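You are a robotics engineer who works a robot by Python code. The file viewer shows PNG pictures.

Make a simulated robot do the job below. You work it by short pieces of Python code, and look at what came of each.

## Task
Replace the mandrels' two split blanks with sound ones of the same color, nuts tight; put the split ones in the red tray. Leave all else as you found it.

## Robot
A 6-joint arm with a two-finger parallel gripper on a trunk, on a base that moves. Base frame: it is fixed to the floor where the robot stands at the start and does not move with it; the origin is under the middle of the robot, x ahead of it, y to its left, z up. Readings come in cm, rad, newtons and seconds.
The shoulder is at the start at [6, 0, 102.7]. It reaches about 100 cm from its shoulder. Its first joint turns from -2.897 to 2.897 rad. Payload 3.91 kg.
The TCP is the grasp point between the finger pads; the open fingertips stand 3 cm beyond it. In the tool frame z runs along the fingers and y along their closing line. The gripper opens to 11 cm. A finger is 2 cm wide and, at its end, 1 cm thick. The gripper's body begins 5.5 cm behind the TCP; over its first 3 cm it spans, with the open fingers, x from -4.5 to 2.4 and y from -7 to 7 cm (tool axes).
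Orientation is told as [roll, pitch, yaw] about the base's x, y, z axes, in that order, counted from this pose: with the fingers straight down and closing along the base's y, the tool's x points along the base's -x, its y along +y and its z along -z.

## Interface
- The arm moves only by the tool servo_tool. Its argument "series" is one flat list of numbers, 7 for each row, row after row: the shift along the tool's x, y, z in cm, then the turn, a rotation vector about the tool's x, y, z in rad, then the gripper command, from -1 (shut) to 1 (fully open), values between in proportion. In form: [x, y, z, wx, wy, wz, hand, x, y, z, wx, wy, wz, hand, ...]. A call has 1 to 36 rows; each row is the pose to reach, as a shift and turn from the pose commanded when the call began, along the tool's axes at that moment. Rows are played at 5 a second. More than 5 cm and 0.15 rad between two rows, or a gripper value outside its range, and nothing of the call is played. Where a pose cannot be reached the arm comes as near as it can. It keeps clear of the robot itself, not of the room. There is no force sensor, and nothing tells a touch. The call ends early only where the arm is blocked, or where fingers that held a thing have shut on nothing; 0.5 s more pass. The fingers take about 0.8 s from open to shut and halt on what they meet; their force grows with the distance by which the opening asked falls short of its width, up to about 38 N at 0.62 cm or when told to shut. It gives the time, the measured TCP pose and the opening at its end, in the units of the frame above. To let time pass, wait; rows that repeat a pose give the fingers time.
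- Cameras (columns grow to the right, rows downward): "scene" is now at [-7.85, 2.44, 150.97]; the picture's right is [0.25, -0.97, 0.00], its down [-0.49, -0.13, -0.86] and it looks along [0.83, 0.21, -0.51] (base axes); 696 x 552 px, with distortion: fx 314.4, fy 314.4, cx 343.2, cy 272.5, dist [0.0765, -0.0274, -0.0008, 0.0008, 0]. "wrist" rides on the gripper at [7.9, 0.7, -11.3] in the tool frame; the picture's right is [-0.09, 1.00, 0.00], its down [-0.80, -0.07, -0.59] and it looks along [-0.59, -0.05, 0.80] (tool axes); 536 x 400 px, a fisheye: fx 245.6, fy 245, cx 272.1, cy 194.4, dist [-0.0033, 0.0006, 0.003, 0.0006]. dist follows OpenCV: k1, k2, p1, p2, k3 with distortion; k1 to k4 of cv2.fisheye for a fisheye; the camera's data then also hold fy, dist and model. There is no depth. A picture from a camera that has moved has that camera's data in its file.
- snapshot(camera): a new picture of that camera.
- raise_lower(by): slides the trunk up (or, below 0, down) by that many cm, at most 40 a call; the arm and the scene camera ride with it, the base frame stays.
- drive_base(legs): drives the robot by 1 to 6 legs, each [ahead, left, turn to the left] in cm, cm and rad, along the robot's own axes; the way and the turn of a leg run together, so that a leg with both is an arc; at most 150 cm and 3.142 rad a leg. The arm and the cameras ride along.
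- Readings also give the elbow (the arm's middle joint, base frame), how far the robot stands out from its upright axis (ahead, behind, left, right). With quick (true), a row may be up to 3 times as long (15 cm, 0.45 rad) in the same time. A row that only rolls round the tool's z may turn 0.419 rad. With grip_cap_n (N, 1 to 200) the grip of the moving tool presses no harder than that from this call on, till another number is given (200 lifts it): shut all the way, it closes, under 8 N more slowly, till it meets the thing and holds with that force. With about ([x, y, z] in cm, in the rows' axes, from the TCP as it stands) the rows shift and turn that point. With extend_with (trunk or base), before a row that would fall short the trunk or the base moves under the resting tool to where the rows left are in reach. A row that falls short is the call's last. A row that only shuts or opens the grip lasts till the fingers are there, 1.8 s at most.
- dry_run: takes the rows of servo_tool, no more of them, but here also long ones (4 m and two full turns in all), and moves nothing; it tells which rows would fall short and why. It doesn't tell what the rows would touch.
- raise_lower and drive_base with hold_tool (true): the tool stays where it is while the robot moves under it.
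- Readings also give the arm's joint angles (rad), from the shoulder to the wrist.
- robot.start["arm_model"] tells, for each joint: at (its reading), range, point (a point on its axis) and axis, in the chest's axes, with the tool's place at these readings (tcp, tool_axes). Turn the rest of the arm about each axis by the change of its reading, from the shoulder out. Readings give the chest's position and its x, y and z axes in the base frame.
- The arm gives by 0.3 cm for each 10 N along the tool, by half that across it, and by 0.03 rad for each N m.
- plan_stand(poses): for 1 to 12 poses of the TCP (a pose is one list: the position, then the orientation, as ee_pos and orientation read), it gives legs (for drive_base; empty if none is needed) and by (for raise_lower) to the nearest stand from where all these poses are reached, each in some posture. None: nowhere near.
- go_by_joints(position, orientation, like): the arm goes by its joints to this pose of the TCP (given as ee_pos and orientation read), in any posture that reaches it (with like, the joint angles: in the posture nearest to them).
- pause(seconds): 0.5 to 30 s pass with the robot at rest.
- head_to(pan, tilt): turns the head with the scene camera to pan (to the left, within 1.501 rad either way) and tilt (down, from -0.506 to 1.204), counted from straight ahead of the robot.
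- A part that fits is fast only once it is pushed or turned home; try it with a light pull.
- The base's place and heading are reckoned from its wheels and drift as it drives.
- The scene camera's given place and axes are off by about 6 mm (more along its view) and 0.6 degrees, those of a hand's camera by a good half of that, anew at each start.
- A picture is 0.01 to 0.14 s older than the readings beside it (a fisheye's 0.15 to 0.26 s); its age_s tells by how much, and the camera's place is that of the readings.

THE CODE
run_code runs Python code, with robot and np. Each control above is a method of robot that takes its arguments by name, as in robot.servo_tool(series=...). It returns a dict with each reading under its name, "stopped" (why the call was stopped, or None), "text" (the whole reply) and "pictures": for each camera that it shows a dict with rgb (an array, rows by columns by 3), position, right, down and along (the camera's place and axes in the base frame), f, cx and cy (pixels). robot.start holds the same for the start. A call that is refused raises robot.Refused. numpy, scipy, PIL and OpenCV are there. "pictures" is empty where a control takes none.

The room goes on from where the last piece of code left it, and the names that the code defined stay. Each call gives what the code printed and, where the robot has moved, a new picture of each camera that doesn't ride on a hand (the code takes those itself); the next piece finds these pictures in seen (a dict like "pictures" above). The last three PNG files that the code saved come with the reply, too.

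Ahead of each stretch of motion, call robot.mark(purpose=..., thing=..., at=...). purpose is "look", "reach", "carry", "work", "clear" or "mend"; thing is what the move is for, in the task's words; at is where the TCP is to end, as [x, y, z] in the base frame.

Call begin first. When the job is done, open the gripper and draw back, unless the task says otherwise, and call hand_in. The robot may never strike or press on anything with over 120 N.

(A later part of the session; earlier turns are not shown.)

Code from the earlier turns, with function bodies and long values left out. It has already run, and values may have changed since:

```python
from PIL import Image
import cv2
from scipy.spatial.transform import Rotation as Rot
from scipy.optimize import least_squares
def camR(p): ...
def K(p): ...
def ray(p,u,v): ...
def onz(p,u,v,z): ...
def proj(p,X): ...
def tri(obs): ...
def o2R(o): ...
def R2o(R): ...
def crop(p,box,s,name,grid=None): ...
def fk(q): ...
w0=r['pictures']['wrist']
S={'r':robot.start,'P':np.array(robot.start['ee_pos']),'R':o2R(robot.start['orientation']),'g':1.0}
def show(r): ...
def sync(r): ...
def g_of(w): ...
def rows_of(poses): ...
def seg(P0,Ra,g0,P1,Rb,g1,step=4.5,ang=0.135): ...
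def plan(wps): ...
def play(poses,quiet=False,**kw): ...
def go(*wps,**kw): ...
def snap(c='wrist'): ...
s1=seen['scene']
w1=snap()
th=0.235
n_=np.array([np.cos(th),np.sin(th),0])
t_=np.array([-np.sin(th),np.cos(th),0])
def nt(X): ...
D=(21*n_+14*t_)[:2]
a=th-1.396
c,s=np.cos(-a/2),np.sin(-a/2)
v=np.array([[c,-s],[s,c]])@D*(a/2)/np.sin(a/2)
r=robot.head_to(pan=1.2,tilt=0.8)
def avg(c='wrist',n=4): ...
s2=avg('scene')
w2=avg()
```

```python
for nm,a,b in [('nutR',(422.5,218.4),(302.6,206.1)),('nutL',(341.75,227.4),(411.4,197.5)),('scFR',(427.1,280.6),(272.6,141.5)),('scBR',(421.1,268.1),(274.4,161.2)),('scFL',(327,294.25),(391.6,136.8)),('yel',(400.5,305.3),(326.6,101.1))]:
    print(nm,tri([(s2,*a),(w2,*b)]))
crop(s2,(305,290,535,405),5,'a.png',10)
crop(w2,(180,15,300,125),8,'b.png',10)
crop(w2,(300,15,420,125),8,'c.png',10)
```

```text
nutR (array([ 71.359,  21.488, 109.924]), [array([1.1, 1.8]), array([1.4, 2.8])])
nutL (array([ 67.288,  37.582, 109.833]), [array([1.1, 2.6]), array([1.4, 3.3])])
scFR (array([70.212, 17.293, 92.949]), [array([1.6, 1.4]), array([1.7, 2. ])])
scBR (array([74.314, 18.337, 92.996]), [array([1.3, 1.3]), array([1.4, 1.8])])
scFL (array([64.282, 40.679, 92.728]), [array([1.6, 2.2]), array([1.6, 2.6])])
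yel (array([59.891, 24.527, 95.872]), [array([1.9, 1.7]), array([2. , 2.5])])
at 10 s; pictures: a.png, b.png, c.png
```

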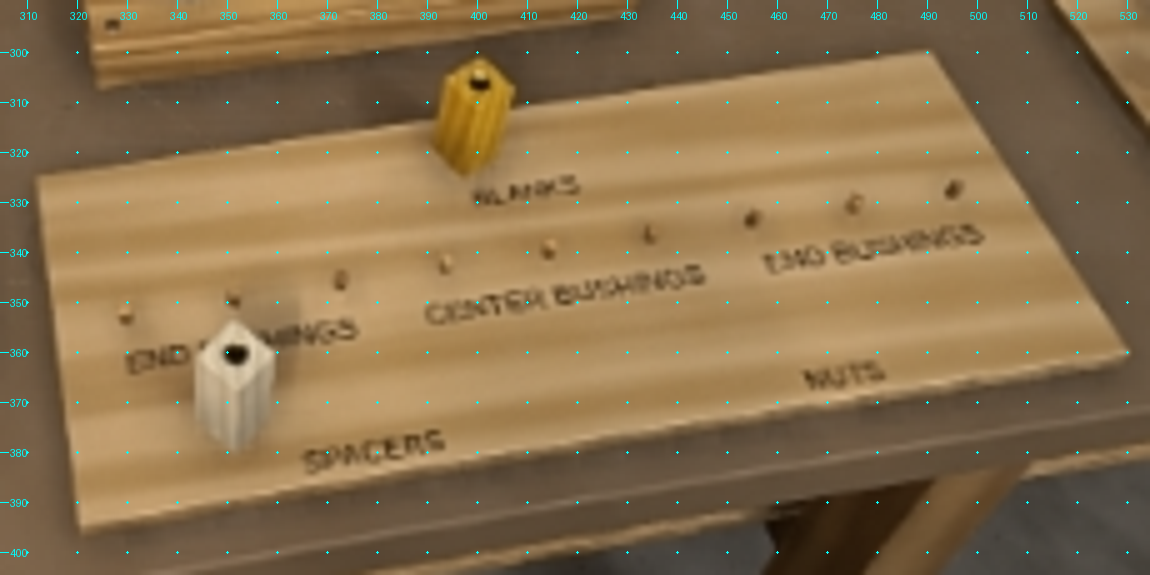

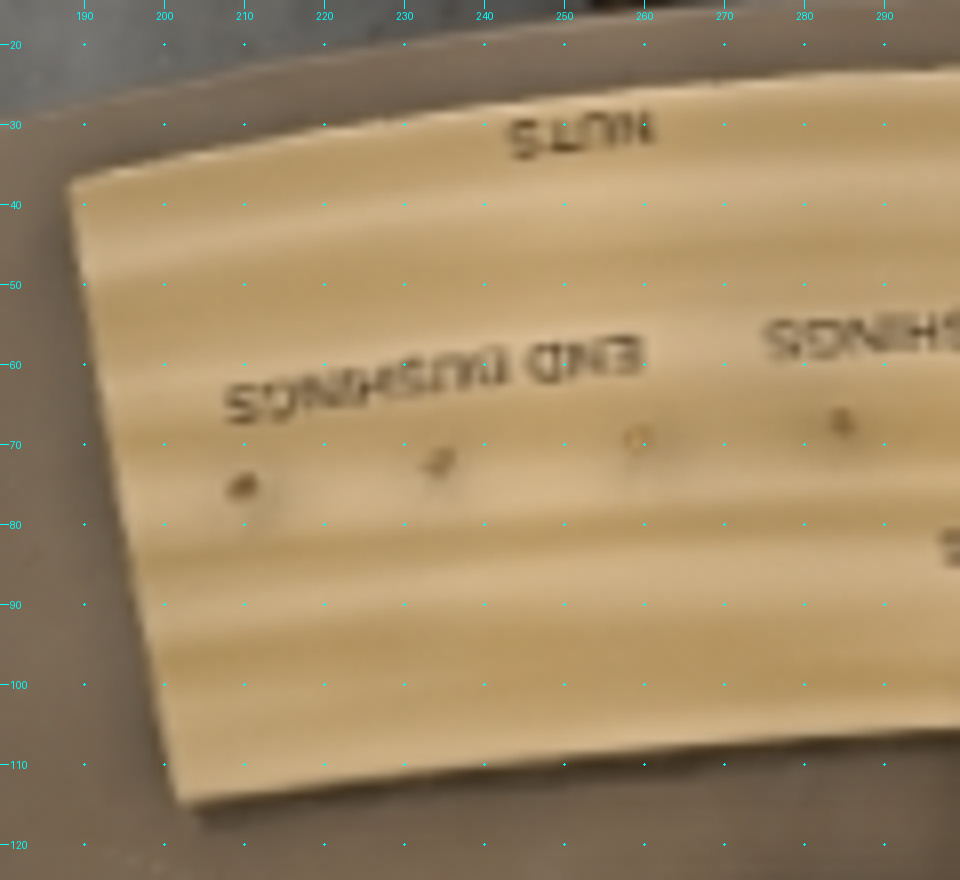

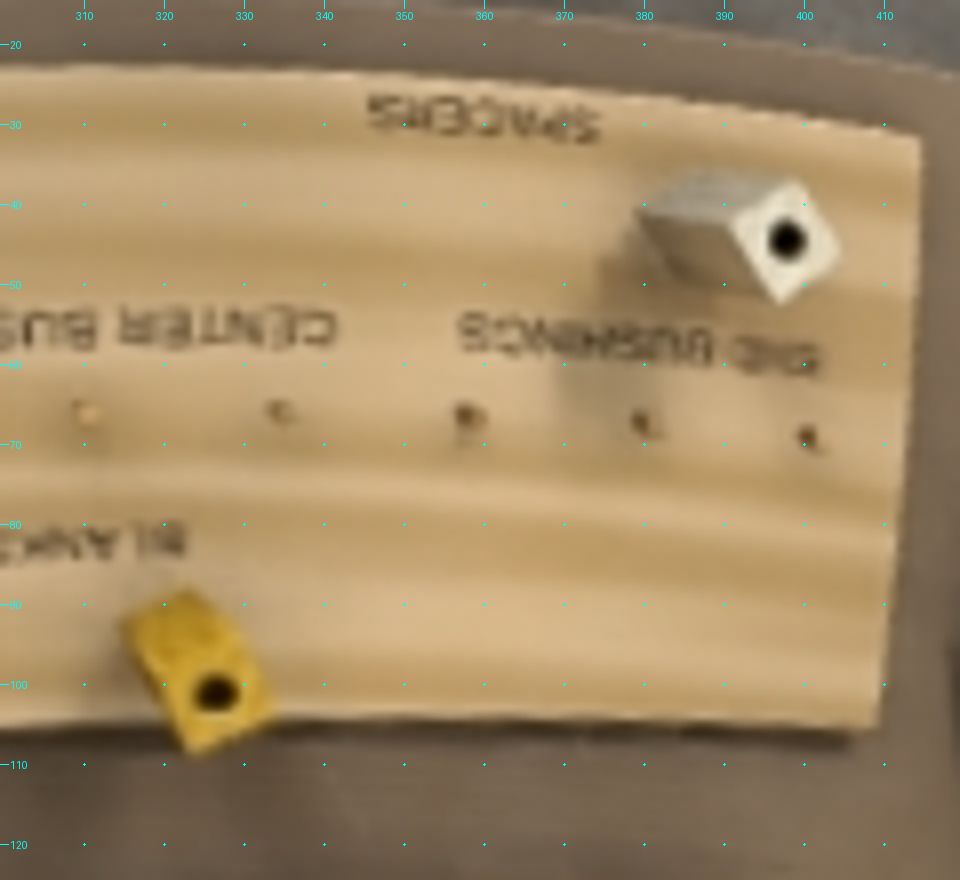

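```python
def hcat(ims,name):
    W=sum(i.width for i in ims);H=max(i.height for i in ims);o=Image.new('RGB',(W,H));x=0
    for i in ims: o.paste(i,(x,0));x+=i.width
    if name:o.save(name)
    return o
hcat([crop(w2,(165,140,235,235),8,None,10),crop(w2,(315,130,385,225),8,None,10)],'a.png')
hcat([crop(w1,(125,140,200,235),8,None,10),crop(w1,(350,130,425,225),8,None,10)],'b.png')
print(robot.snapshot(camera='wrist')['text'])
print(repr(w2['position'].tolist()),w2['along'].tolist())
```

```text
taken
[51.28, 13.6, 135.33] [0.5843, 0.1018, -0.8051]
at 10 s; pictures: a.png, b.png
```

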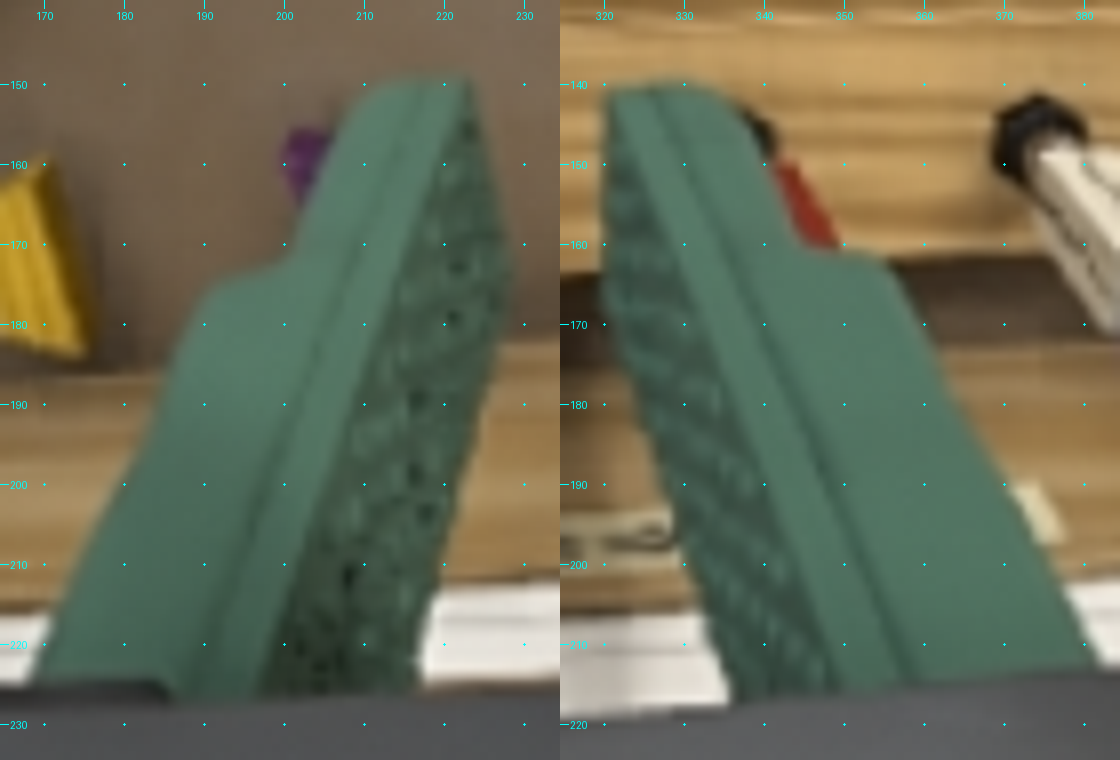

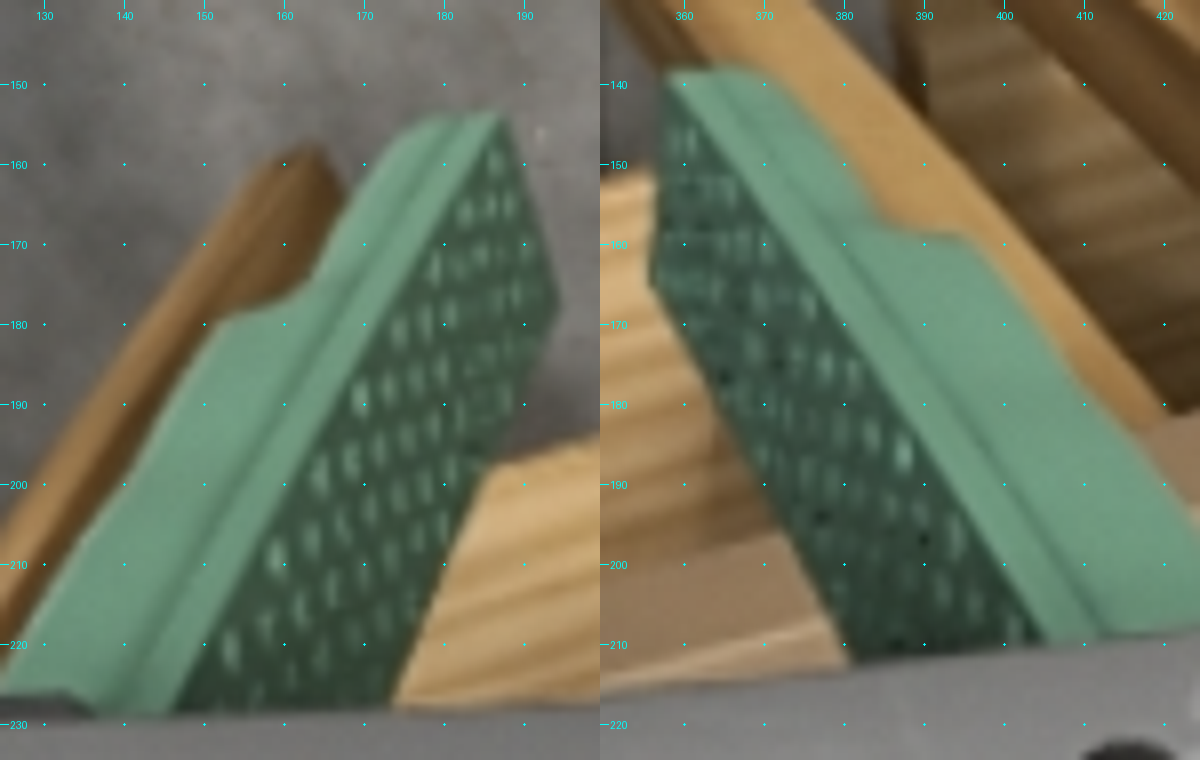

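```python
# nominal wrist camera in tool frame
Rw2=o2R([0,0.002,0.261])
CT=np.mean([o2R(o).T@camR(w) for o,w in [([0,-0.001,0],w0),([-0.002,-0.003,0],w1),([0,0.002,0.261],w2)]],0)
U,_,Vt=np.linalg.svd(CT);CT=U@Vt
print(CT,o2R([-0.002,-0.003,0]).T@(w1['position']-[12.16,62.12,108.14]),Rw2.T@(w2['position']-S['P']))
cT=np.array([7.92,0.66,-11.29])
def toolcam(x):
    p=dict(w2);R=Rot.from_rotvec(x[:3]).as_matrix()@CT
    p.update(position=cT+x[3:6],right=R[:,0],down=R[:,1],along=R[:,2]);return p
FING=[([1,-3,3],(223.2,148.8)),([-1,-3,3],(228.2,174.5)),([1,3,3],(320.4,140.5)),([-1,3,3],(319.6,166)),
([1,-5.485,3],(187,153)),([-1,-5.485,3],(194.7,178)),([1,5.485,3],(357.7,138.3)),([-1,5.485,3],(355.5,165))]
tc=toolcam(np.zeros(6))
for X,uv in FING: print(proj(tc,X)-uv)
def f(x):
    tc=toolcam(x);return np.r_[np.concatenate([(proj(tc,X)-uv)/.5 for X,uv in FING]),x[:3]/.005,x[3:]/.25]
sol=least_squares(f,np.zeros(6));print(sol.x,sol.fun)
print('sign bl',tri([(s2,310.5,240),(w2,408,200)]),nt(tri([(s2,310.5,240),(w2,408,200)])[0]))
print('sign tl',nt(tri([(s2,294,96),(s1,283,171)])[0]),nt(tri([(s2,483.5,84),(s1,411.7,172.7)])[0]),nt(tri([(s2,422.5,218.4),(s1,351.5,248.5)])[0]))
print(nt(np.array([71.36,21.49,109.9])))
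```

```text
[[-0.088 -0.802 -0.591]
 [ 0.996 -0.07  -0.053]
 [ 0.001 -0.594  0.805]] [  7.976   0.508 -11.205] [  7.942   0.614 -11.274]
[2.876 4.842]
[3.134 4.475]
[-2.538  5.971]
[-1.983  6.654]
[4.061 4.503]
[3.379 3.83 ]
[-3.174  6.495]
[-3.323  5.562]
[-0.004 -0.005  0.005 -0.6   -0.048  0.512] [ 0.441 -1.438  1.965  0.55  -1.686 -1.274 -0.391  3.04  -0.034 -0.818 -0.207  0.253  0.166 -0.459 -0.223  0.453 -0.753 -0.959  1.028 -2.401 -0.193
  2.047]
sign bl (array([ 73.449,  45.287, 100.958]), [array([1.1, 2.4]), array([1.1, 2.7])]) [ 81.975  26.941 100.958]
sign tl [104.679  26.712 124.846] [103.608 -17.449 124.89 ] [ 76.874   3.21  109.063]
[ 74.402   4.284 109.9  ]
at 10 s; pictures: none, as the robot has not moved
```

```python
V={}
def view(name,scene=False,n=3):
    p=avg('wrist',n);p['P']=S['P'].copy();p['R']=S['R'].copy();p['Pm']=np.array(S['r']['ee_pos']);p['Rm']=o2R(S['r']['orientation']);p['w']=S['r']['width'];p['q']=S['r']['joint angles']
    if scene: p['scene']=avg('scene',n)
    V[name]=p;return p
def down(yaw): return o2R([0,0,yaw])
view('v0',True)
robot.mark(purpose='reach',thing='nut of the right mandrel',at=[71.4,21.5,112])
go(dict(p=[67.5,19.5,120],R=down(-0.7),g=g_of(5.5)));view('v1')
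go(dict(p=[70.8,21.2,117.5],R=down(-1.7),g=g_of(5)));view('v2')
go(dict(p=[71.36,21.49,115],R=down(-2.65),g=g_of(4.5)));view('v3',True)
for k,nm in zip(['v1','v2','v3'],'abc'): crop(V[k],(60,0,480,240),2.7,nm+'.png',20)
print(S['r']['text'])
```

```text
t 12.5 pos [67.54, 19.44, 119.98] ori [-0.002, -0.005, -0.703] w 5.41 q [-1.405, 0.391, 0.0, 1.147, -0.003, 1.597, 0.974] stopped None
t 14.5 pos [70.93, 21.2, 117.44] ori [-0.004, 0.003, -1.702] w 5.09 q [-1.415, 0.485, 0.0, 1.086, 0.005, 1.571, 1.986] stopped None
t 16.5 pos [71.43, 21.42, 114.91] ori [-0.001, -0.002, -2.65] w 4.53 q [-1.421, 0.51, 0.0, 1.121, 0.0, 1.513, 2.939] stopped None
t: 16.5
ee_pos: [71.43, 21.42, 114.91]
orientation: [-0.001, -0.002, -2.65]
width: 4.53
joint angles: [-1.421, 0.51, 0.0, 1.121, 0.0, 1.513, 2.939]
elbow: [35.26, 17.26, 143.04]
joints allow a turn about the tool's z of: [0.0, -5.934]
trunk travel left (down, up): [-44.2, 9.8]
robot x, y, heading: [16.64, 18.38, -1.13]
stands out: [28.0, 28.0, 61.2, 28.0]
chest position: [16.95, 18.21, 102.76]
chest axes: [[0.4252, -0.9051, 0.0002], [0.9051, 0.4252, -0.0016], [0.0014, 0.0009, 1.0]]
head pan, tilt: [1.199, 0.799]
at 17 s; pictures: scene, a.png, b.png, c.png
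```

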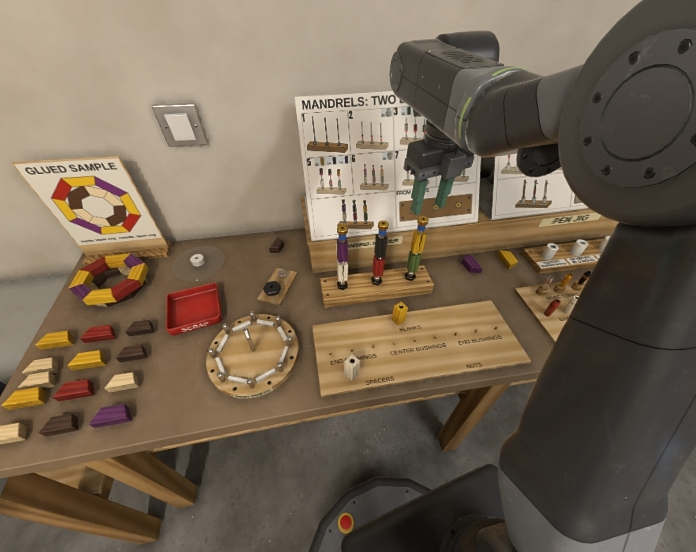

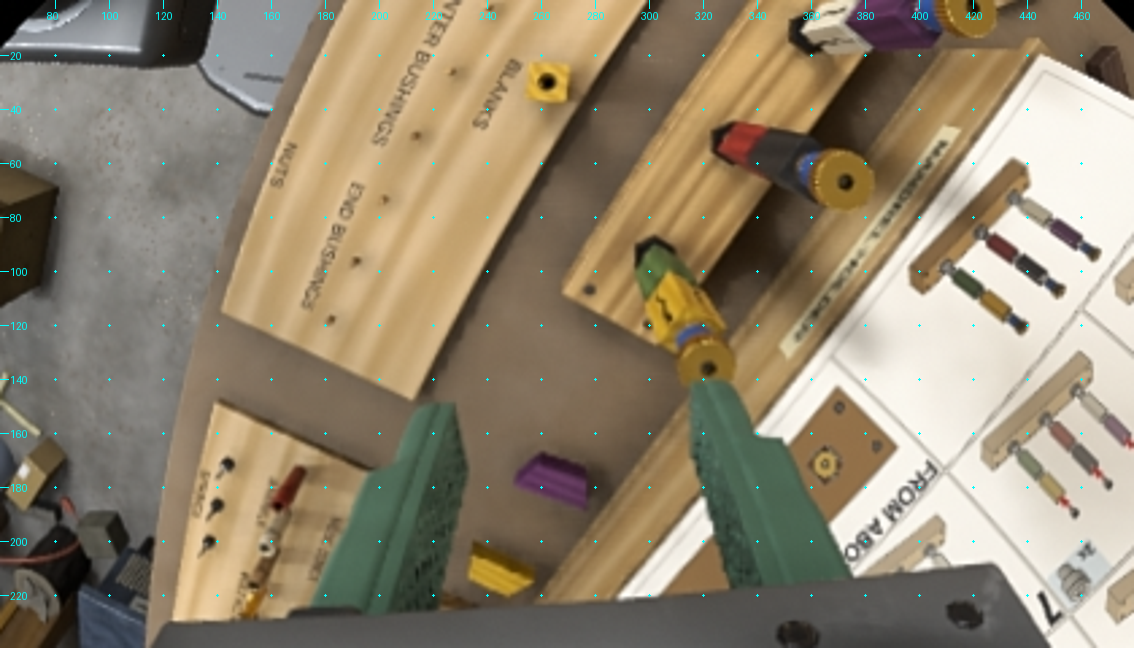

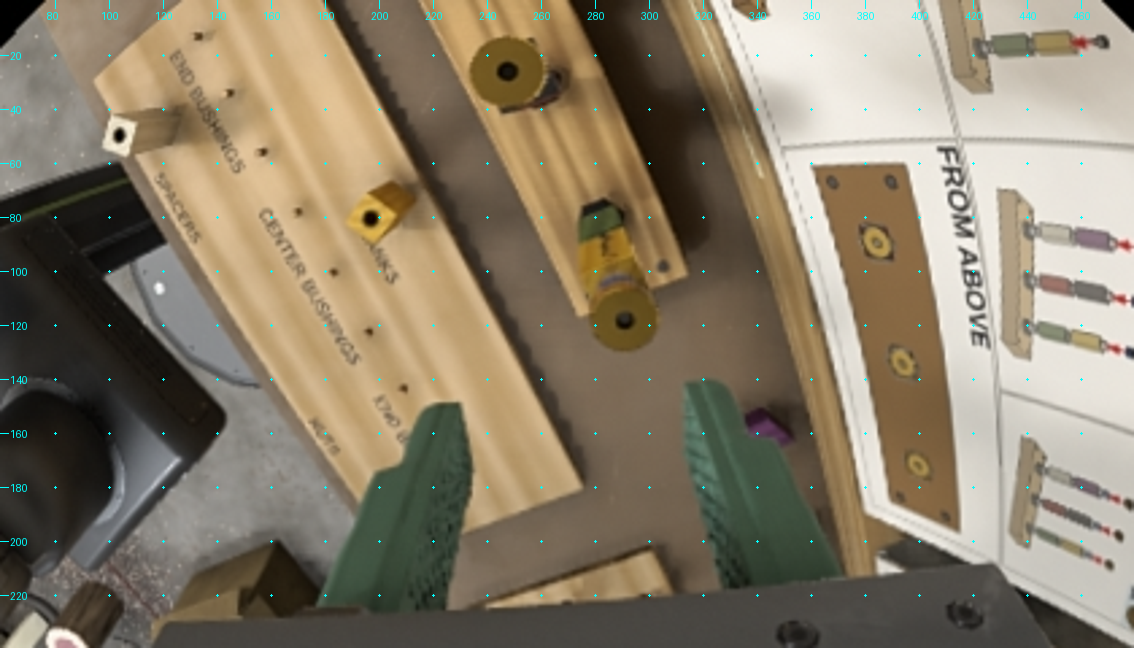

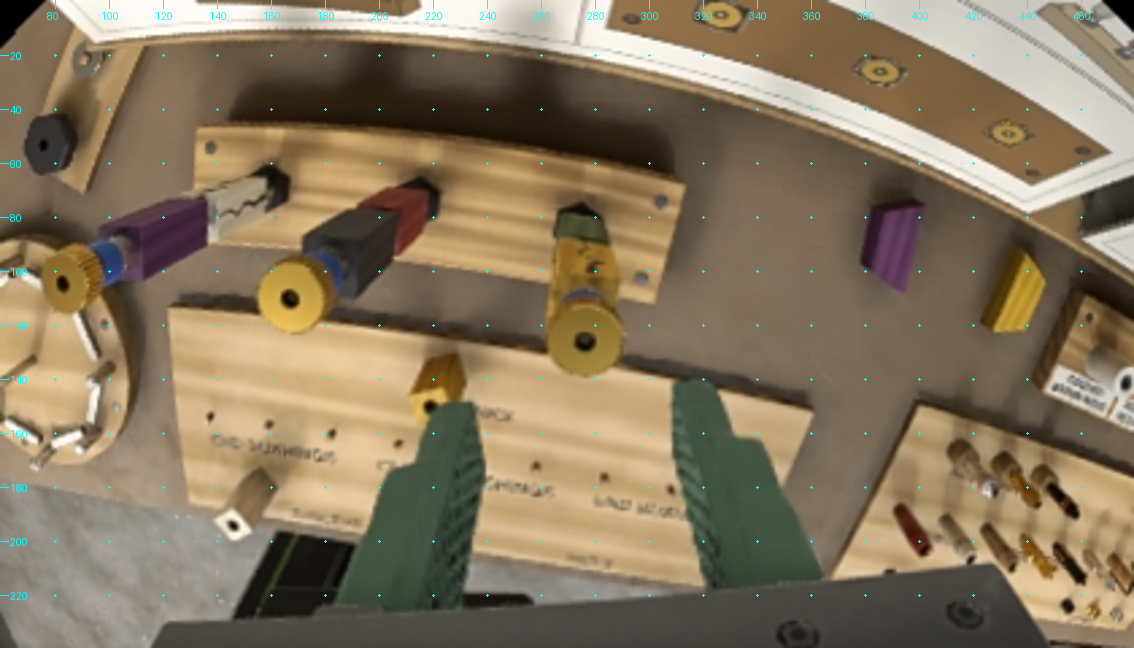

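```python
def blob(p,u,v,r=4,ch=None):
    g=p['rgb'].astype(float);g=g.mean(2) if ch is None else g[:,:,ch]
    for _ in range(3):
        u0,v0=int(round(u)),int(round(v));R=int(np.ceil(r))+1
        yy,xx=np.mgrid[max(0,v0-R):v0+R+1,u0-R:u0+R+1];w=g[yy,xx];d=np.hypot(xx-u,yy-v)
        bg=np.median(w[(d>r-1)&(d<=r+1)]);mn=w[d<=r].min()
        ww=np.clip((bg-w)/(bg-mn+1e-6)-.25,0,.45)*(d<=r)
        if ww.sum()==0: break
        u,v=(ww*xx).sum()/ww.sum(),(ww*yy).sum()/ww.sum()
    return np.array([u,v])
OBS=[]
def add(vn,d,conv=lambda x,y:(x,y),scene=False):
    p=V[vn]['scene'] if scene else V[vn]
    for k,xy in d.items():
        uv=np.array(conv(*xy),float)
        if k[0]=='b': sg=.7
        elif k[0]=='p': sg=1.0
        else:
            r=3 if scene else (4 if vn=='v0' or k[:2]=='sc' else 6 if k[:3]=='nut' else 4.5)
            u2=blob(p,*uv,r);sg=.35
            if np.linalg.norm(u2-uv)>1.2: print('far',vn,k,uv,u2);sg=.7
            else: uv=u2
        OBS.append((vn,scene,k,uv,sg))
cv=lambda x,y:(60+x/2.7-.5,y/2.7-.5)
add('v0',dict(nutR=(302.6,206.1),nutL=(411.4,197.5),scFR=(272.6,141.5),scBR=(274.4,161.2),scFL=(391.6,136.8),yel=(326.6,101.1),wht=(397.9,44.4),bFR=(187.8,37.2),bBR=(201.8,114.9),bBL=(409.3,105.3),bFL=(414.8,31.6),p9=(209.8,75.3),p8=(234.1,72.3),p7=(259.1,69.4),p6=(284.7,67.3),p5=(310.2,66),p4=(334.4,66),p3=(358,66.5),p2=(380,67.5),p1=(400.6,69.1)))
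add('v0',dict(nutR=(422.5,218.4),nutM=(382.6,222.9),nutL=(341.75,227.4),scBL=(324.5,280.5),scFL=(327,294.25),scBR=(421.1,268.1),scFR=(427.1,280.6),wht=(351.7,360.2),bFL=(320.3,395),bBL=(311.7,324.8),bBR=(490.7,299.5),bFR=(530.5,359.7),p1=(329.7,352),p3=(372.5,345.5),p4=(393.6,342.4),p5=(414,339.2),p6=(434.4,336.2),p7=(454.7,333.2),p8=(475,330.3),p9=(495,327.4)),scene=True)
add('v1',dict(nutR=(708,368),nutM=(845,182),yel=(548,82),scFR=(589,289),bFR=(222,311),bBR=(415,400),p9=(330,320),p8=(356,261),p7=(385,199),p6=(417,135),p5=(453,72)),cv)
add('v2',dict(nutR=(625,320),nutM=(507,71),yel=(370,218),wht=(119,134),scBR=(663,266),bBR=(584,485),bFL=(94,78),p2=(198,36),p3=(230,93),p4=(263,152),p5=(298,211),p6=(334,272),p7=(369,331),p8=(404,388)),cv)
add('v3',dict(nutR=(585,341),nutM=(290,298),nutL=(63,283),wht=(233,525),scBL=(210,148),scBR=(660,201),scFR=(641,278),bBL=(169,306),bBR=(813,409),p1=(210,416),p2=(269,424),p3=(331,433),p4=(398,443),p6=(536,465),p7=(604,477),p8=(670,490)),cv)
def mkcam(p,pos,R):
    q=dict(p);q.update(position=pos,right=R[:,0],down=R[:,1],along=R[:,2]);return q
def rv(v): return Rot.from_rotvec(v).as_matrix()
def wcam(p,xw,d=np.zeros(6),src='cmd'):
    if src=='cmd': P,R=p['P'],p['R']
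    elif src=='meas': P,R=p['Pm'],p['Rm']
    else: R=camR(p)@CT.T;P=p['position']-R@cT
    R=rv(d[:3])@R;P=P+d[3:]
    q=mkcam(p,P+R@(cT+xw[3:]),R@rv(xw[:3])@CT);q['Pt']=P;q['Rt']=R;return q
def scam(p,xs): return mkcam(p,p['position']+xs[3:],rv(xs[:3])@camR(p))
def BA(src='cmd',fing=True,sp=.08,sr=.003,verbose=True):
    vs=sorted({o[0] for o in OBS if not o[1]});ks=sorted({o[2] for o in OBS})
    X0=[tri([((V[o[0]]['scene'] if o[1] else V[o[0]]),*o[3]) for o in OBS if o[2]==k])[0] for k in ks]
    nv=len(vs);grp={}
    for o in OBS: grp.setdefault((o[0],o[1]),[]).append(o)
    def f(x):
        xw,xs=x[:6],x[6:12];D=x[12:12+6*nv].reshape(-1,6);X=x[12+6*nv:].reshape(-1,3);res=[]
        for (vn,sc),os_ in grp.items():
            c=scam(V[vn]['scene'],xs) if sc else wcam(V[vn],xw,D[vs.index(vn)],src)
            pr=np.atleast_2d(proj(c,X[[ks.index(o[2]) for o in os_]]))
            res.append(((pr-np.array([o[3] for o in os_]))/np.array([[o[4]] for o in os_])).ravel())
        res+= [xw[:3]/.005,xw[3:]/.4,xs[:3]/.008,xs[3:]/.6,D[:,:3].ravel()/sr,D[:,3:].ravel()/sp]
        for pre,sg in(('b',.05),('p',.05),('sc',.03),('nut',.04)):
            z=X[[i for i,k in enumerate(ks) if k.startswith(pre)],2];res.append((z-z.mean())/sg)
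        if fing:
            tc=toolcam(xw);res.append(((proj(tc,[a for a,b in FING])-[b for a,b in FING])/.8).ravel())
        return np.concatenate(res)
    s=least_squares(f,np.r_[np.zeros(12+6*nv),np.ravel(X0)],loss='soft_l1',f_scale=2)
    x=s.x;sd=np.sqrt(np.diag(np.linalg.inv(s.jac.T@s.jac)))
    L=dict(zip(ks,x[12+6*nv:].reshape(-1,3)));D=dict(zip(vs,x[12:12+6*nv].reshape(-1,6)))
    print(src,fing,'cost',round(s.cost,1),len(s.fun),'xw',x[:6],'sd',sd[:6],'xs',x[6:12])
    if verbose:
        for k in D: print(k,D[k])
        for k in L: print(k,L[k])
    else: print(L['nutR'],L['bBR'])
    return x[:6],x[6:12],L,D
for src in('cmd','meas','pic'): BA(src,False,verbose=False)
xw,xs,L,D=BA()
```

```text
cmd False cost 470.8 218 xw [-0.007 -0.006 -0.002 -0.316 -0.139  0.058] sd [0.002 0.003 0.005 0.142 0.085 0.35 ] xs [ 0.001  0.005 -0.003 -0.787  0.52   0.148]
[ 72.413  21.644 108.797] [68.26   2.47  88.509]
meas False cost 475.2 218 xw [-0.008 -0.004 -0.002 -0.276 -0.177  0.088] sd [0.002 0.003 0.005 0.145 0.085 0.352] xs [ 0.001  0.005 -0.004 -0.99   0.628  0.188]
[ 72.489  21.613 108.571] [68.271  2.333 88.194]
pic False cost 476.3 218 xw [-0.006 -0.004 -0.002 -0.188 -0.153  0.078] sd [0.002 0.003 0.005 0.146 0.085 0.351] xs [ 0.     0.005 -0.004 -1.09   0.614  0.192]
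[ 72.479  21.554 108.544] [68.283  2.219 88.12 ]
cmd True cost 478.3 234 xw [-0.007 -0.004  0.001 -0.58  -0.119  0.48 ] sd [0.002 0.003 0.003 0.052 0.049 0.063] xs [ 0.002  0.006 -0.005 -0.143  0.294 -0.379]
v0 [ 0.002  0.001 -0.013 -0.004  0.003 -0.091]
v1 [ 0.003  0.    -0.011 -0.    -0.015 -0.041]
v2 [-0.006  0.001  0.042 -0.078  0.063  0.036]
v3 [ 0.003  0.     0.03   0.088 -0.055  0.108]
bBL [58.157 44.283 88.585]
bBR [68.221  2.624 88.587]
bFL [42.681 40.475 88.574]
bFR [52.87  -1.191 88.582]
nutL [ 68.416  38.026 108.654]
nutM [ 70.384  29.762 108.67 ]
nutR [ 72.361  21.546 108.694]
p1 [51.397 39.528 89.05 ]
p2 [52.235 35.536 89.045]
p3 [53.427 30.87  89.053]
p4 [54.498 26.372 89.052]
p5 [55.572 21.875 89.055]
p6 [56.667 17.392 89.051]
p7 [57.738 12.94  89.053]
p8 [58.777  8.47  89.056]
p9 [59.967  3.813 89.052]
scBL [69.746 42.33  91.045]
scBR [75.447 18.334 91.048]
scFL [65.304 41.401 91.044]
scFR [71.152 17.349 91.042]
wht [47.261 34.839 93.889]
yel [60.652 24.811 94.043]
at 17 s; pictures: none, as the robot has not moved
```

```python
def resid(thr=1.0):
    for vn,sc,k,uv,sg in OBS:
        c=scam(V[vn]['scene'],xs) if sc else wcam(V[vn],xw,D[vn]);e=proj(c,L[k])-uv
        if np.linalg.norm(e)>thr: print(vn,sc,k,e)
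OBS=[(o[0],o[1],'p%d'%(int(o[2][1])-1),o[3],o[4]) if o[0]=='v2' and o[2][0]=='p' else o for o in OBS]
for src in('cmd','meas','pic'): BA(src,False,verbose=False)
xw,xs,L,D=BA();resid()
```

```text
cmd False cost 62.8 218 xw [-0.006 -0.004 -0.003 -0.379 -0.149  0.111] sd [0.002 0.003 0.005 0.139 0.084 0.354] xs [ 0.001  0.007 -0.003 -0.754  0.52   0.247]
[ 72.399  21.635 108.731] [68.246  2.448 88.346]
meas False cost 66.3 218 xw [-0.008 -0.003 -0.003 -0.332 -0.187  0.135] sd [0.002 0.003 0.005 0.143 0.085 0.357] xs [ 0.001  0.008 -0.004 -0.948  0.622  0.285]
[ 72.478  21.608 108.522] [68.261  2.329 88.057]
pic False cost 67.0 218 xw [-0.006 -0.002 -0.002 -0.241 -0.163  0.126] sd [0.002 0.003 0.005 0.144 0.084 0.356] xs [ 0.     0.007 -0.004 -1.062  0.612  0.287]
[ 72.469  21.55  108.487] [68.274  2.209 87.973]
cmd True cost 69.6 234 xw [-0.006 -0.003  0.001 -0.609 -0.12   0.472] sd [0.002 0.002 0.003 0.051 0.047 0.062] xs [ 0.002  0.008 -0.005 -0.178  0.344 -0.207]
v0 [ 0.001  0.001 -0.013 -0.001  0.008 -0.084]
v1 [ 0.002 -0.    -0.01  -0.001 -0.013 -0.041]
v2 [-0.003  0.002  0.036 -0.09   0.04   0.044]
v3 [ 0.001 -0.     0.031  0.098 -0.041  0.086]
bBL [58.133 44.335 88.421]
bBR [68.206  2.581 88.422]
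bFL [42.61  40.63  88.412]
bFR [52.837 -1.302 88.418]
nutL [ 68.409  38.041 108.603]
nutM [ 70.391  29.78  108.619]
nutR [ 72.36   21.546 108.648]
p1 [51.361 39.566 88.861]
p2 [52.434 35.075 88.859]
p3 [53.51  30.642 88.862]
p4 [54.593 26.175 88.86 ]
p5 [55.669 21.682 88.861]
p6 [56.72  17.246 88.862]
p7 [57.798 12.779 88.863]
p8 [58.864  8.268 88.867]
p9 [59.965  3.723 88.863]
scBL [69.747 42.386 90.884]
scBR [75.458 18.333 90.886]
scFL [65.308 41.452 90.883]
scFR [71.177 17.325 90.88 ]
wht [47.203 34.918 93.769]
yel [60.616 24.865 93.877]
at 17 s; pictures: none, as the robot has not moved
```

```python
p=view('v3b',True)
for k,xy in dict(nutR=(585,341),nutM=(290,298),nutL=(63,283),wht=(233,525),scBL=(210,148)).items():
    print(k,blob(V['v3'],*cv(*xy),5),blob(p,*cv(*xy),5))
print(p['position'],V['v3']['position'],p['along'],V['v3']['along'],p['age_s'],V['v3']['age_s'])
crop(p,(60,0,480,240),2.7,'a.png',20)
```

```text
nutR [276.166 126.249] [276.163 126.251]
nutM [166.936 110.248] [166.935 110.247]
nutL [ 82.745 104.631] [ 82.743 104.634]
wht [145.896 194.165] [145.894 194.169]
scBL [137.63   53.868] [137.624  53.873]
[ 78.68  24.53 126.14] [ 78.68  24.53 126.14] [-0.548 -0.234 -0.803] [-0.548 -0.234 -0.803] 0.256 0.256
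at 17 s; pictures: a.png
```

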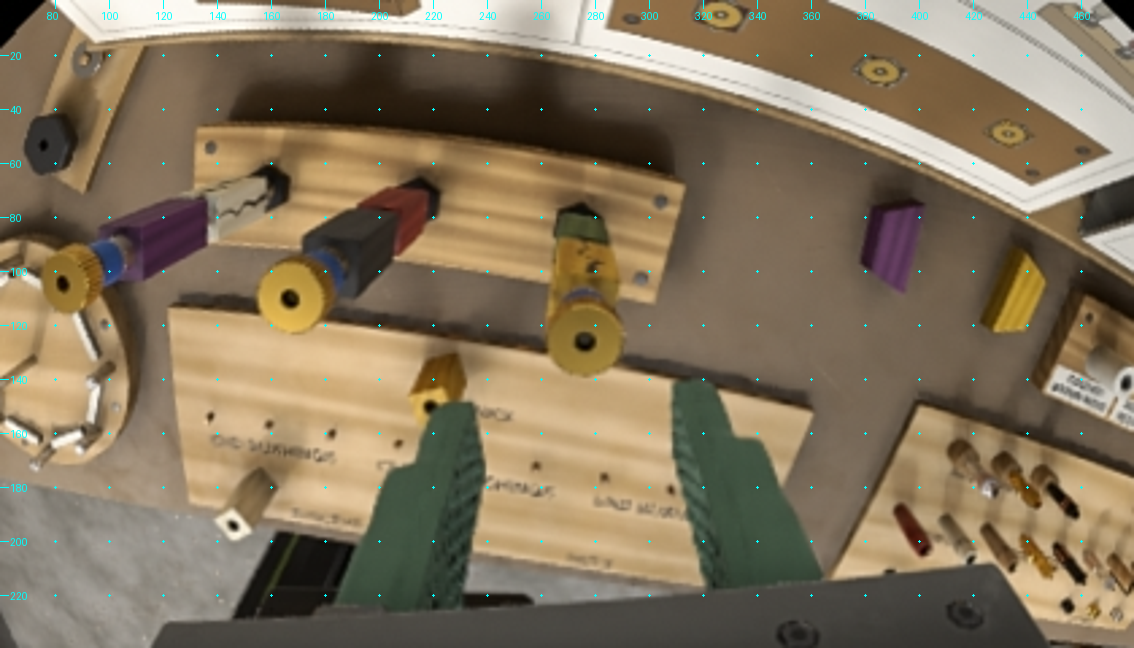

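```python
r=robot.pause(seconds=0.5);S['r']=r;show(r)
p=view('v3b',True)
for k,xy in dict(nutR=(585,341),nutM=(290,298),nutL=(63,283),wht=(233,525),scBL=(210,148)).items():
    print(k,blob(V['v3'],*cv(*xy),5),blob(p,*cv(*xy),5))
print(p['position'],V['v3']['position'],p['along'],V['v3']['along'],p['age_s'],V['v3']['age_s'])
crop(p,(60,0,480,240),2.7,'a.png',20)
```

```text
t 17.0 pos [71.46, 21.42, 114.91] ori [-0.002, -0.004, -2.647] w 4.53 q [-1.421, 0.51, 0.0, 1.121, 0.0, 1.513, 2.937] stopped None
nutR [276.166 126.249] [276.345 127.004]
nutM [166.936 110.248] [166.579 116.118]
nutL [ 82.745 104.631] [83.1  96.15]
wht [145.896 194.165] [144.707 195.078]
scBL [137.63   53.868] [145.134  49.15 ]
[ 78.7   24.54 126.14] [ 78.68  24.53 126.14] [-0.547 -0.236 -0.803] [-0.548 -0.234 -0.803] 0.233 0.256
at 17 s; pictures: scene, a.png
```

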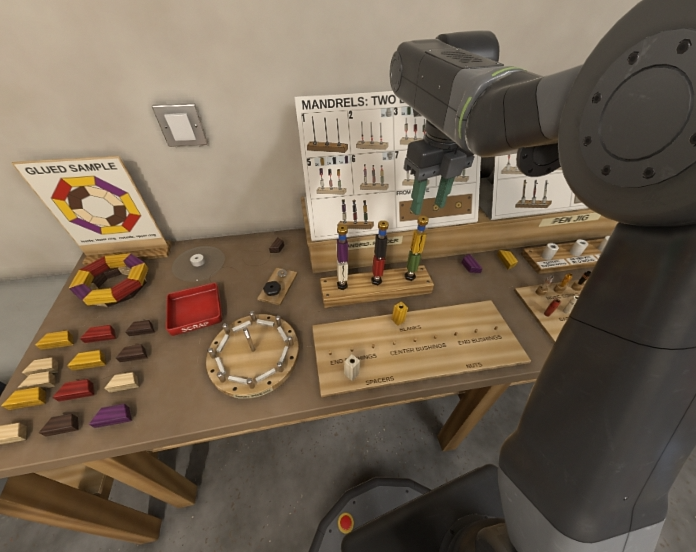

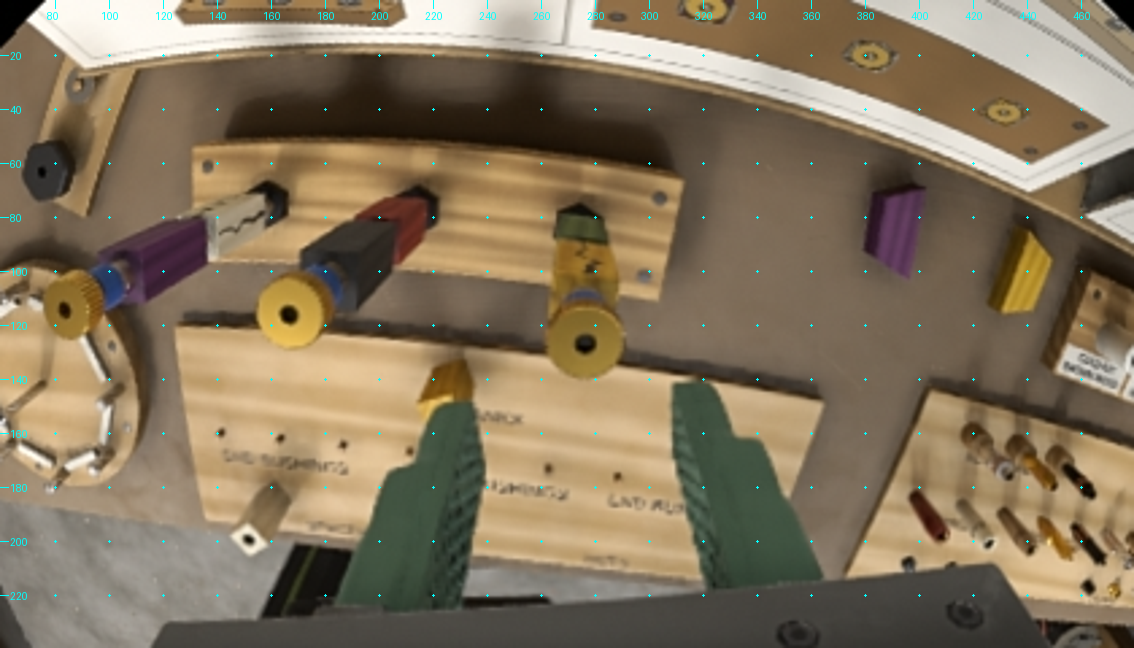

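```python
add('v3b',dict(nutR=(585,343),nutM=(289,314),nutL=(65,310),wht=(249,539),scBL=(207,166),scBR=(660,198),scFR=(644,275),bBL=(175,326),bBR=(823,400),p1=(221,432),p2=(280,438),p3=(343,444),p4=(410,451),p6=(548,468),p7=(617,476)),cv)
for k in('v1','v2','v3'): V[k]['loose']=True
def BA(src='cmd',fing=True,sp=.06,sr=.003,verbose=True):
    vs=sorted({o[0] for o in OBS if not o[1]});ks=sorted({o[2] for o in OBS})
    X0=[L[k] if k in L else tri([((V[o[0]]['scene'] if o[1] else V[o[0]]),*o[3]) for o in OBS if o[2]==k])[0] for k in ks]
    nv=len(vs);grp={};lo=np.array([[20. if V[v].get('loose') else 1.] for v in vs])
    for o in OBS: grp.setdefault((o[0],o[1]),[]).append(o)
    def f(x):
        xw,xs=x[:6],x[6:12];D=x[12:12+6*nv].reshape(-1,6);X=x[12+6*nv:].reshape(-1,3);res=[]
        for (vn,sc),os_ in grp.items():
            c=scam(V[vn]['scene'],xs) if sc else wcam(V[vn],xw,D[vs.index(vn)],src)
            pr=np.atleast_2d(proj(c,X[[ks.index(o[2]) for o in os_]]))
            res.append(((pr-np.array([o[3] for o in os_]))/np.array([[o[4]] for o in os_])).ravel())
        res+= [xw[:3]/.005,xw[3:]/.4,xs[:3]/.008,xs[3:]/.6,(D[:,:3]/lo).ravel()/sr,(D[:,3:]/lo).ravel()/sp]
        for pre,sg in(('b',.05),('p',.05),('sc',.03),('nut',.04)):
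            z=X[[i for i,k in enumerate(ks) if k.startswith(pre)],2];res.append((z-z.mean())/sg)
        if fing:
            tc=toolcam(xw);res.append(((proj(tc,[a for a,b in FING])-[b for a,b in FING])/.8).ravel())
        return np.concatenate(res)
    s=least_squares(f,np.r_[np.zeros(12+6*nv),np.ravel(X0)],loss='soft_l1',f_scale=2)
    x=s.x;sd=np.sqrt(np.diag(np.linalg.inv(s.jac.T@s.jac)))
    L_=dict(zip(ks,x[12+6*nv:].reshape(-1,3)));D=dict(zip(vs,x[12:12+6*nv].reshape(-1,6)))
    print(src,fing,'cost',round(s.cost,1),len(s.fun),'xw',x[:6],'sd',sd[:6],'xs',x[6:12])
    if verbose:
        for k in D: print(k,D[k])
        for k in L_: print(k,L_[k])
    else: print(L_['nutR'],L_['bBR'])
    return x[:6],x[6:12],L_,D
for src in('cmd','meas','pic'): BA(src,False,verbose=False);BA(src,True,verbose=False)
xw,xs,L,D=BA();resid()
```

```text
cmd False cost 9.4 254 xw [-0.005 -0.005  0.003 -0.305 -0.114  0.088] sd [0.002 0.003 0.004 0.168 0.096 0.351] xs [-0.002  0.008  0.006 -0.666  0.088  0.201]
[ 72.358  21.639 108.81 ] [68.409  2.417 88.576]
cmd True cost 16.1 270 xw [-0.005 -0.003  0.005 -0.608 -0.067  0.477] sd [0.002 0.003 0.003 0.056 0.051 0.064] xs [-0.001  0.009  0.005 -0.035 -0.148 -0.324]
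[ 72.245  21.55  108.737] [68.318  2.592 88.702]
meas False cost 10.4 254 xw [-0.005 -0.003  0.004 -0.281 -0.169  0.109] sd [0.002 0.003 0.005 0.17  0.097 0.353] xs [-0.003  0.01   0.007 -0.784  0.1    0.25 ]
[ 72.421  21.621 108.622] [68.422  2.324 88.36 ]
meas True cost 18.1 270 xw [-0.005 -0.002  0.006 -0.625 -0.064  0.467] sd [0.002 0.003 0.003 0.056 0.052 0.064] xs [-0.001  0.011  0.005 -0.03  -0.153 -0.288]
[ 72.302  21.504 108.629] [68.319  2.519 88.609]
pic False cost 10.4 254 xw [-0.004 -0.003  0.004 -0.218 -0.159  0.109] sd [0.002 0.003 0.005 0.172 0.097 0.354] xs [-0.003  0.009  0.007 -0.94   0.077  0.25 ]
[ 72.416  21.565 108.546] [68.45   2.18  88.182]
pic True cost 19.3 270 xw [-0.004 -0.001  0.007 -0.629 -0.043  0.46 ] sd [0.002 0.003 0.003 0.056 0.051 0.064] xs [-0.002  0.01   0.005 -0.023 -0.23  -0.338]
[ 72.271  21.427 108.642] [68.329  2.424 88.581]
cmd True cost 16.1 270 xw [-0.005 -0.003  0.005 -0.608 -0.067  0.477] sd [0.002 0.003 0.003 0.056 0.051 0.064] xs [-0.001  0.009  0.005 -0.035 -0.148 -0.324]
v0 [-0.     0.001 -0.001 -0.013 -0.016 -0.057]
v1 [ 0.001 -0.005 -0.001 -0.163 -0.015 -0.01 ]
v2 [-0.005  0.     0.054 -0.204  0.052  0.151]
v3 [-0.002  0.     0.05   0.001 -0.04   0.175]
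v3b [-0.001  0.001 -0.001  0.014  0.018  0.06 ]
bBL [57.777 43.947 88.712]
bBR [68.318  2.592 88.702]
bFL [42.434 40.132 88.702]
bFR [53.005 -1.382 88.709]
nutL [ 68.088  37.913 108.72 ]
nutM [ 70.172  29.743 108.728]
nutR [ 72.245  21.55  108.737]
p1 [51.122 39.177 89.134]
p2 [52.238 34.728 89.131]
p3 [53.369 30.336 89.134]
p4 [54.503 25.904 89.131]
p5 [55.638 21.484 89.132]
p6 [56.724 17.07  89.132]
p7 [57.85  12.639 89.132]
p8 [58.941  8.161 89.137]
p9 [60.05   3.668 89.135]
scBL [69.33  42.224 91.085]
scBR [75.377 18.365 91.077]
scFL [65.009 41.221 91.077]
scFR [71.119 17.293 91.073]
wht [47.058 34.513 94.052]
yel [60.519 24.711 94.116]
at 17 s; pictures: none, as the robot has not moved
```

```python
from PIL import ImageDraw
def cam(vn): return wcam(V[vn],xw,D.get(vn,np.zeros(6)))
def scn(vn): return scam(V[vn]['scene'],xs)
def rect(c,O,ex,ey,xr,yr,s=50,tick=1):
    xs_=np.arange(xr[0],xr[1],1/s)+.5/s;ys_=np.arange(yr[1],yr[0],-1/s)-.5/s
    gx,gy=np.meshgrid(xs_,ys_);X=O+gx.reshape(-1,1)*ex+gy.reshape(-1,1)*ey
    uv=proj(c,X).reshape(gx.shape+(2,)).astype(np.float32)
    im=Image.fromarray(cv2.remap(c['rgb'],uv[...,0],uv[...,1],cv2.INTER_CUBIC));d=ImageDraw.Draw(im)
    for y in np.arange(np.ceil(yr[0]/tick)*tick,yr[1],tick):
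        py=(yr[1]-y)*s;d.line([(0,py),(10,py)],fill=(0,255,255));d.text((12,py-5),'%g'%round(y,2),fill=(0,255,255))
        for x in np.arange(np.ceil(xr[0]/tick)*tick,xr[1],tick):
            px=(x-xr[0])*s;d.line([(px-2,py),(px+2,py)],fill=(0,255,255));d.line([(px,py-2),(px,py+2)],fill=(0,255,255))
    for x in np.arange(np.ceil(xr[0]/tick)*tick,xr[1],tick): d.text(((x-xr[0])*s-4,0),'%g'%round(x,2),fill=(0,255,255))
    return im
def side(c,A,zr,s=50,hw=2.2,tick=1):
    d=np.r_[(np.array(A)[:2]-c['position'][:2]),0];h=np.linalg.norm(d);d/=h
    print('tan elev at',zr,[round((c['position'][2]-z)/h,2) for z in zr])
    return rect(c,np.r_[A[:2],0],np.array([d[1],-d[0],0]),np.array([0,0,1.]),(-hw,hw),zr,s,tick)
def top(c,A,hw=2,s=100,tick=.5):
    return rect(c,np.array([0,0,A[2]]),np.array([1.,0,0]),np.array([0,1.,0]),(A[0]-hw,A[0]+hw),(A[1]-hw,A[1]+hw),s,tick)
s1c=dict(s1);A1=tri([(s1,351.5,248.5),(dict(s1,position=s1['position']+[0,0,0]),351.5,248.5),(scn('v0'),422.5,218.4)])[0]
hcat([side(scn('v0'),L['nutL'],(90,111)),side(scn('v0'),L['nutM'],(90,111)),side(scn('v0'),L['nutR'],(90,111)),side(cam('v3b'),L['nutL'],(90,111)),side(cam('v0'),L['nutR'],(90,111)),side(cam('v0'),L['nutL'],(90,111))],'a.png')
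hcat([top(cam('v3b'),L['nutR']),top(cam('v1'),L['yel']),top(cam('v0'),L['wht'])],'b.png')
hcat([side(cam('v3b'),L['nutL'],(102,111),100),side(cam('v3b'),L['nutM'],(102,111),100),side(scam(s1,xs),onz(scam(s1,xs),322.8,248.5,108.7),(102,111),100)],'c.png')
```

```text
tan elev at (90, 111) [np.float64(1.16), np.float64(0.74)]
tan elev at (90, 111) [np.float64(1.11), np.float64(0.71)]
tan elev at (90, 111) [np.float64(1.05), np.float64(0.67)]
tan elev at (90, 111) [np.float64(2.14), np.float64(0.89)]
tan elev at (90, 111) [np.float64(2.06), np.float64(1.09)]
tan elev at (90, 111) [np.float64(1.54), np.float64(0.82)]
tan elev at (102, 111) [np.float64(1.42), np.float64(0.89)]
tan elev at (102, 111) [np.float64(2.5), np.float64(1.56)]
tan elev at (102, 111) [np.float64(0.58), np.float64(0.48)]
at 17 s; pictures: a.png, b.png, c.png
```

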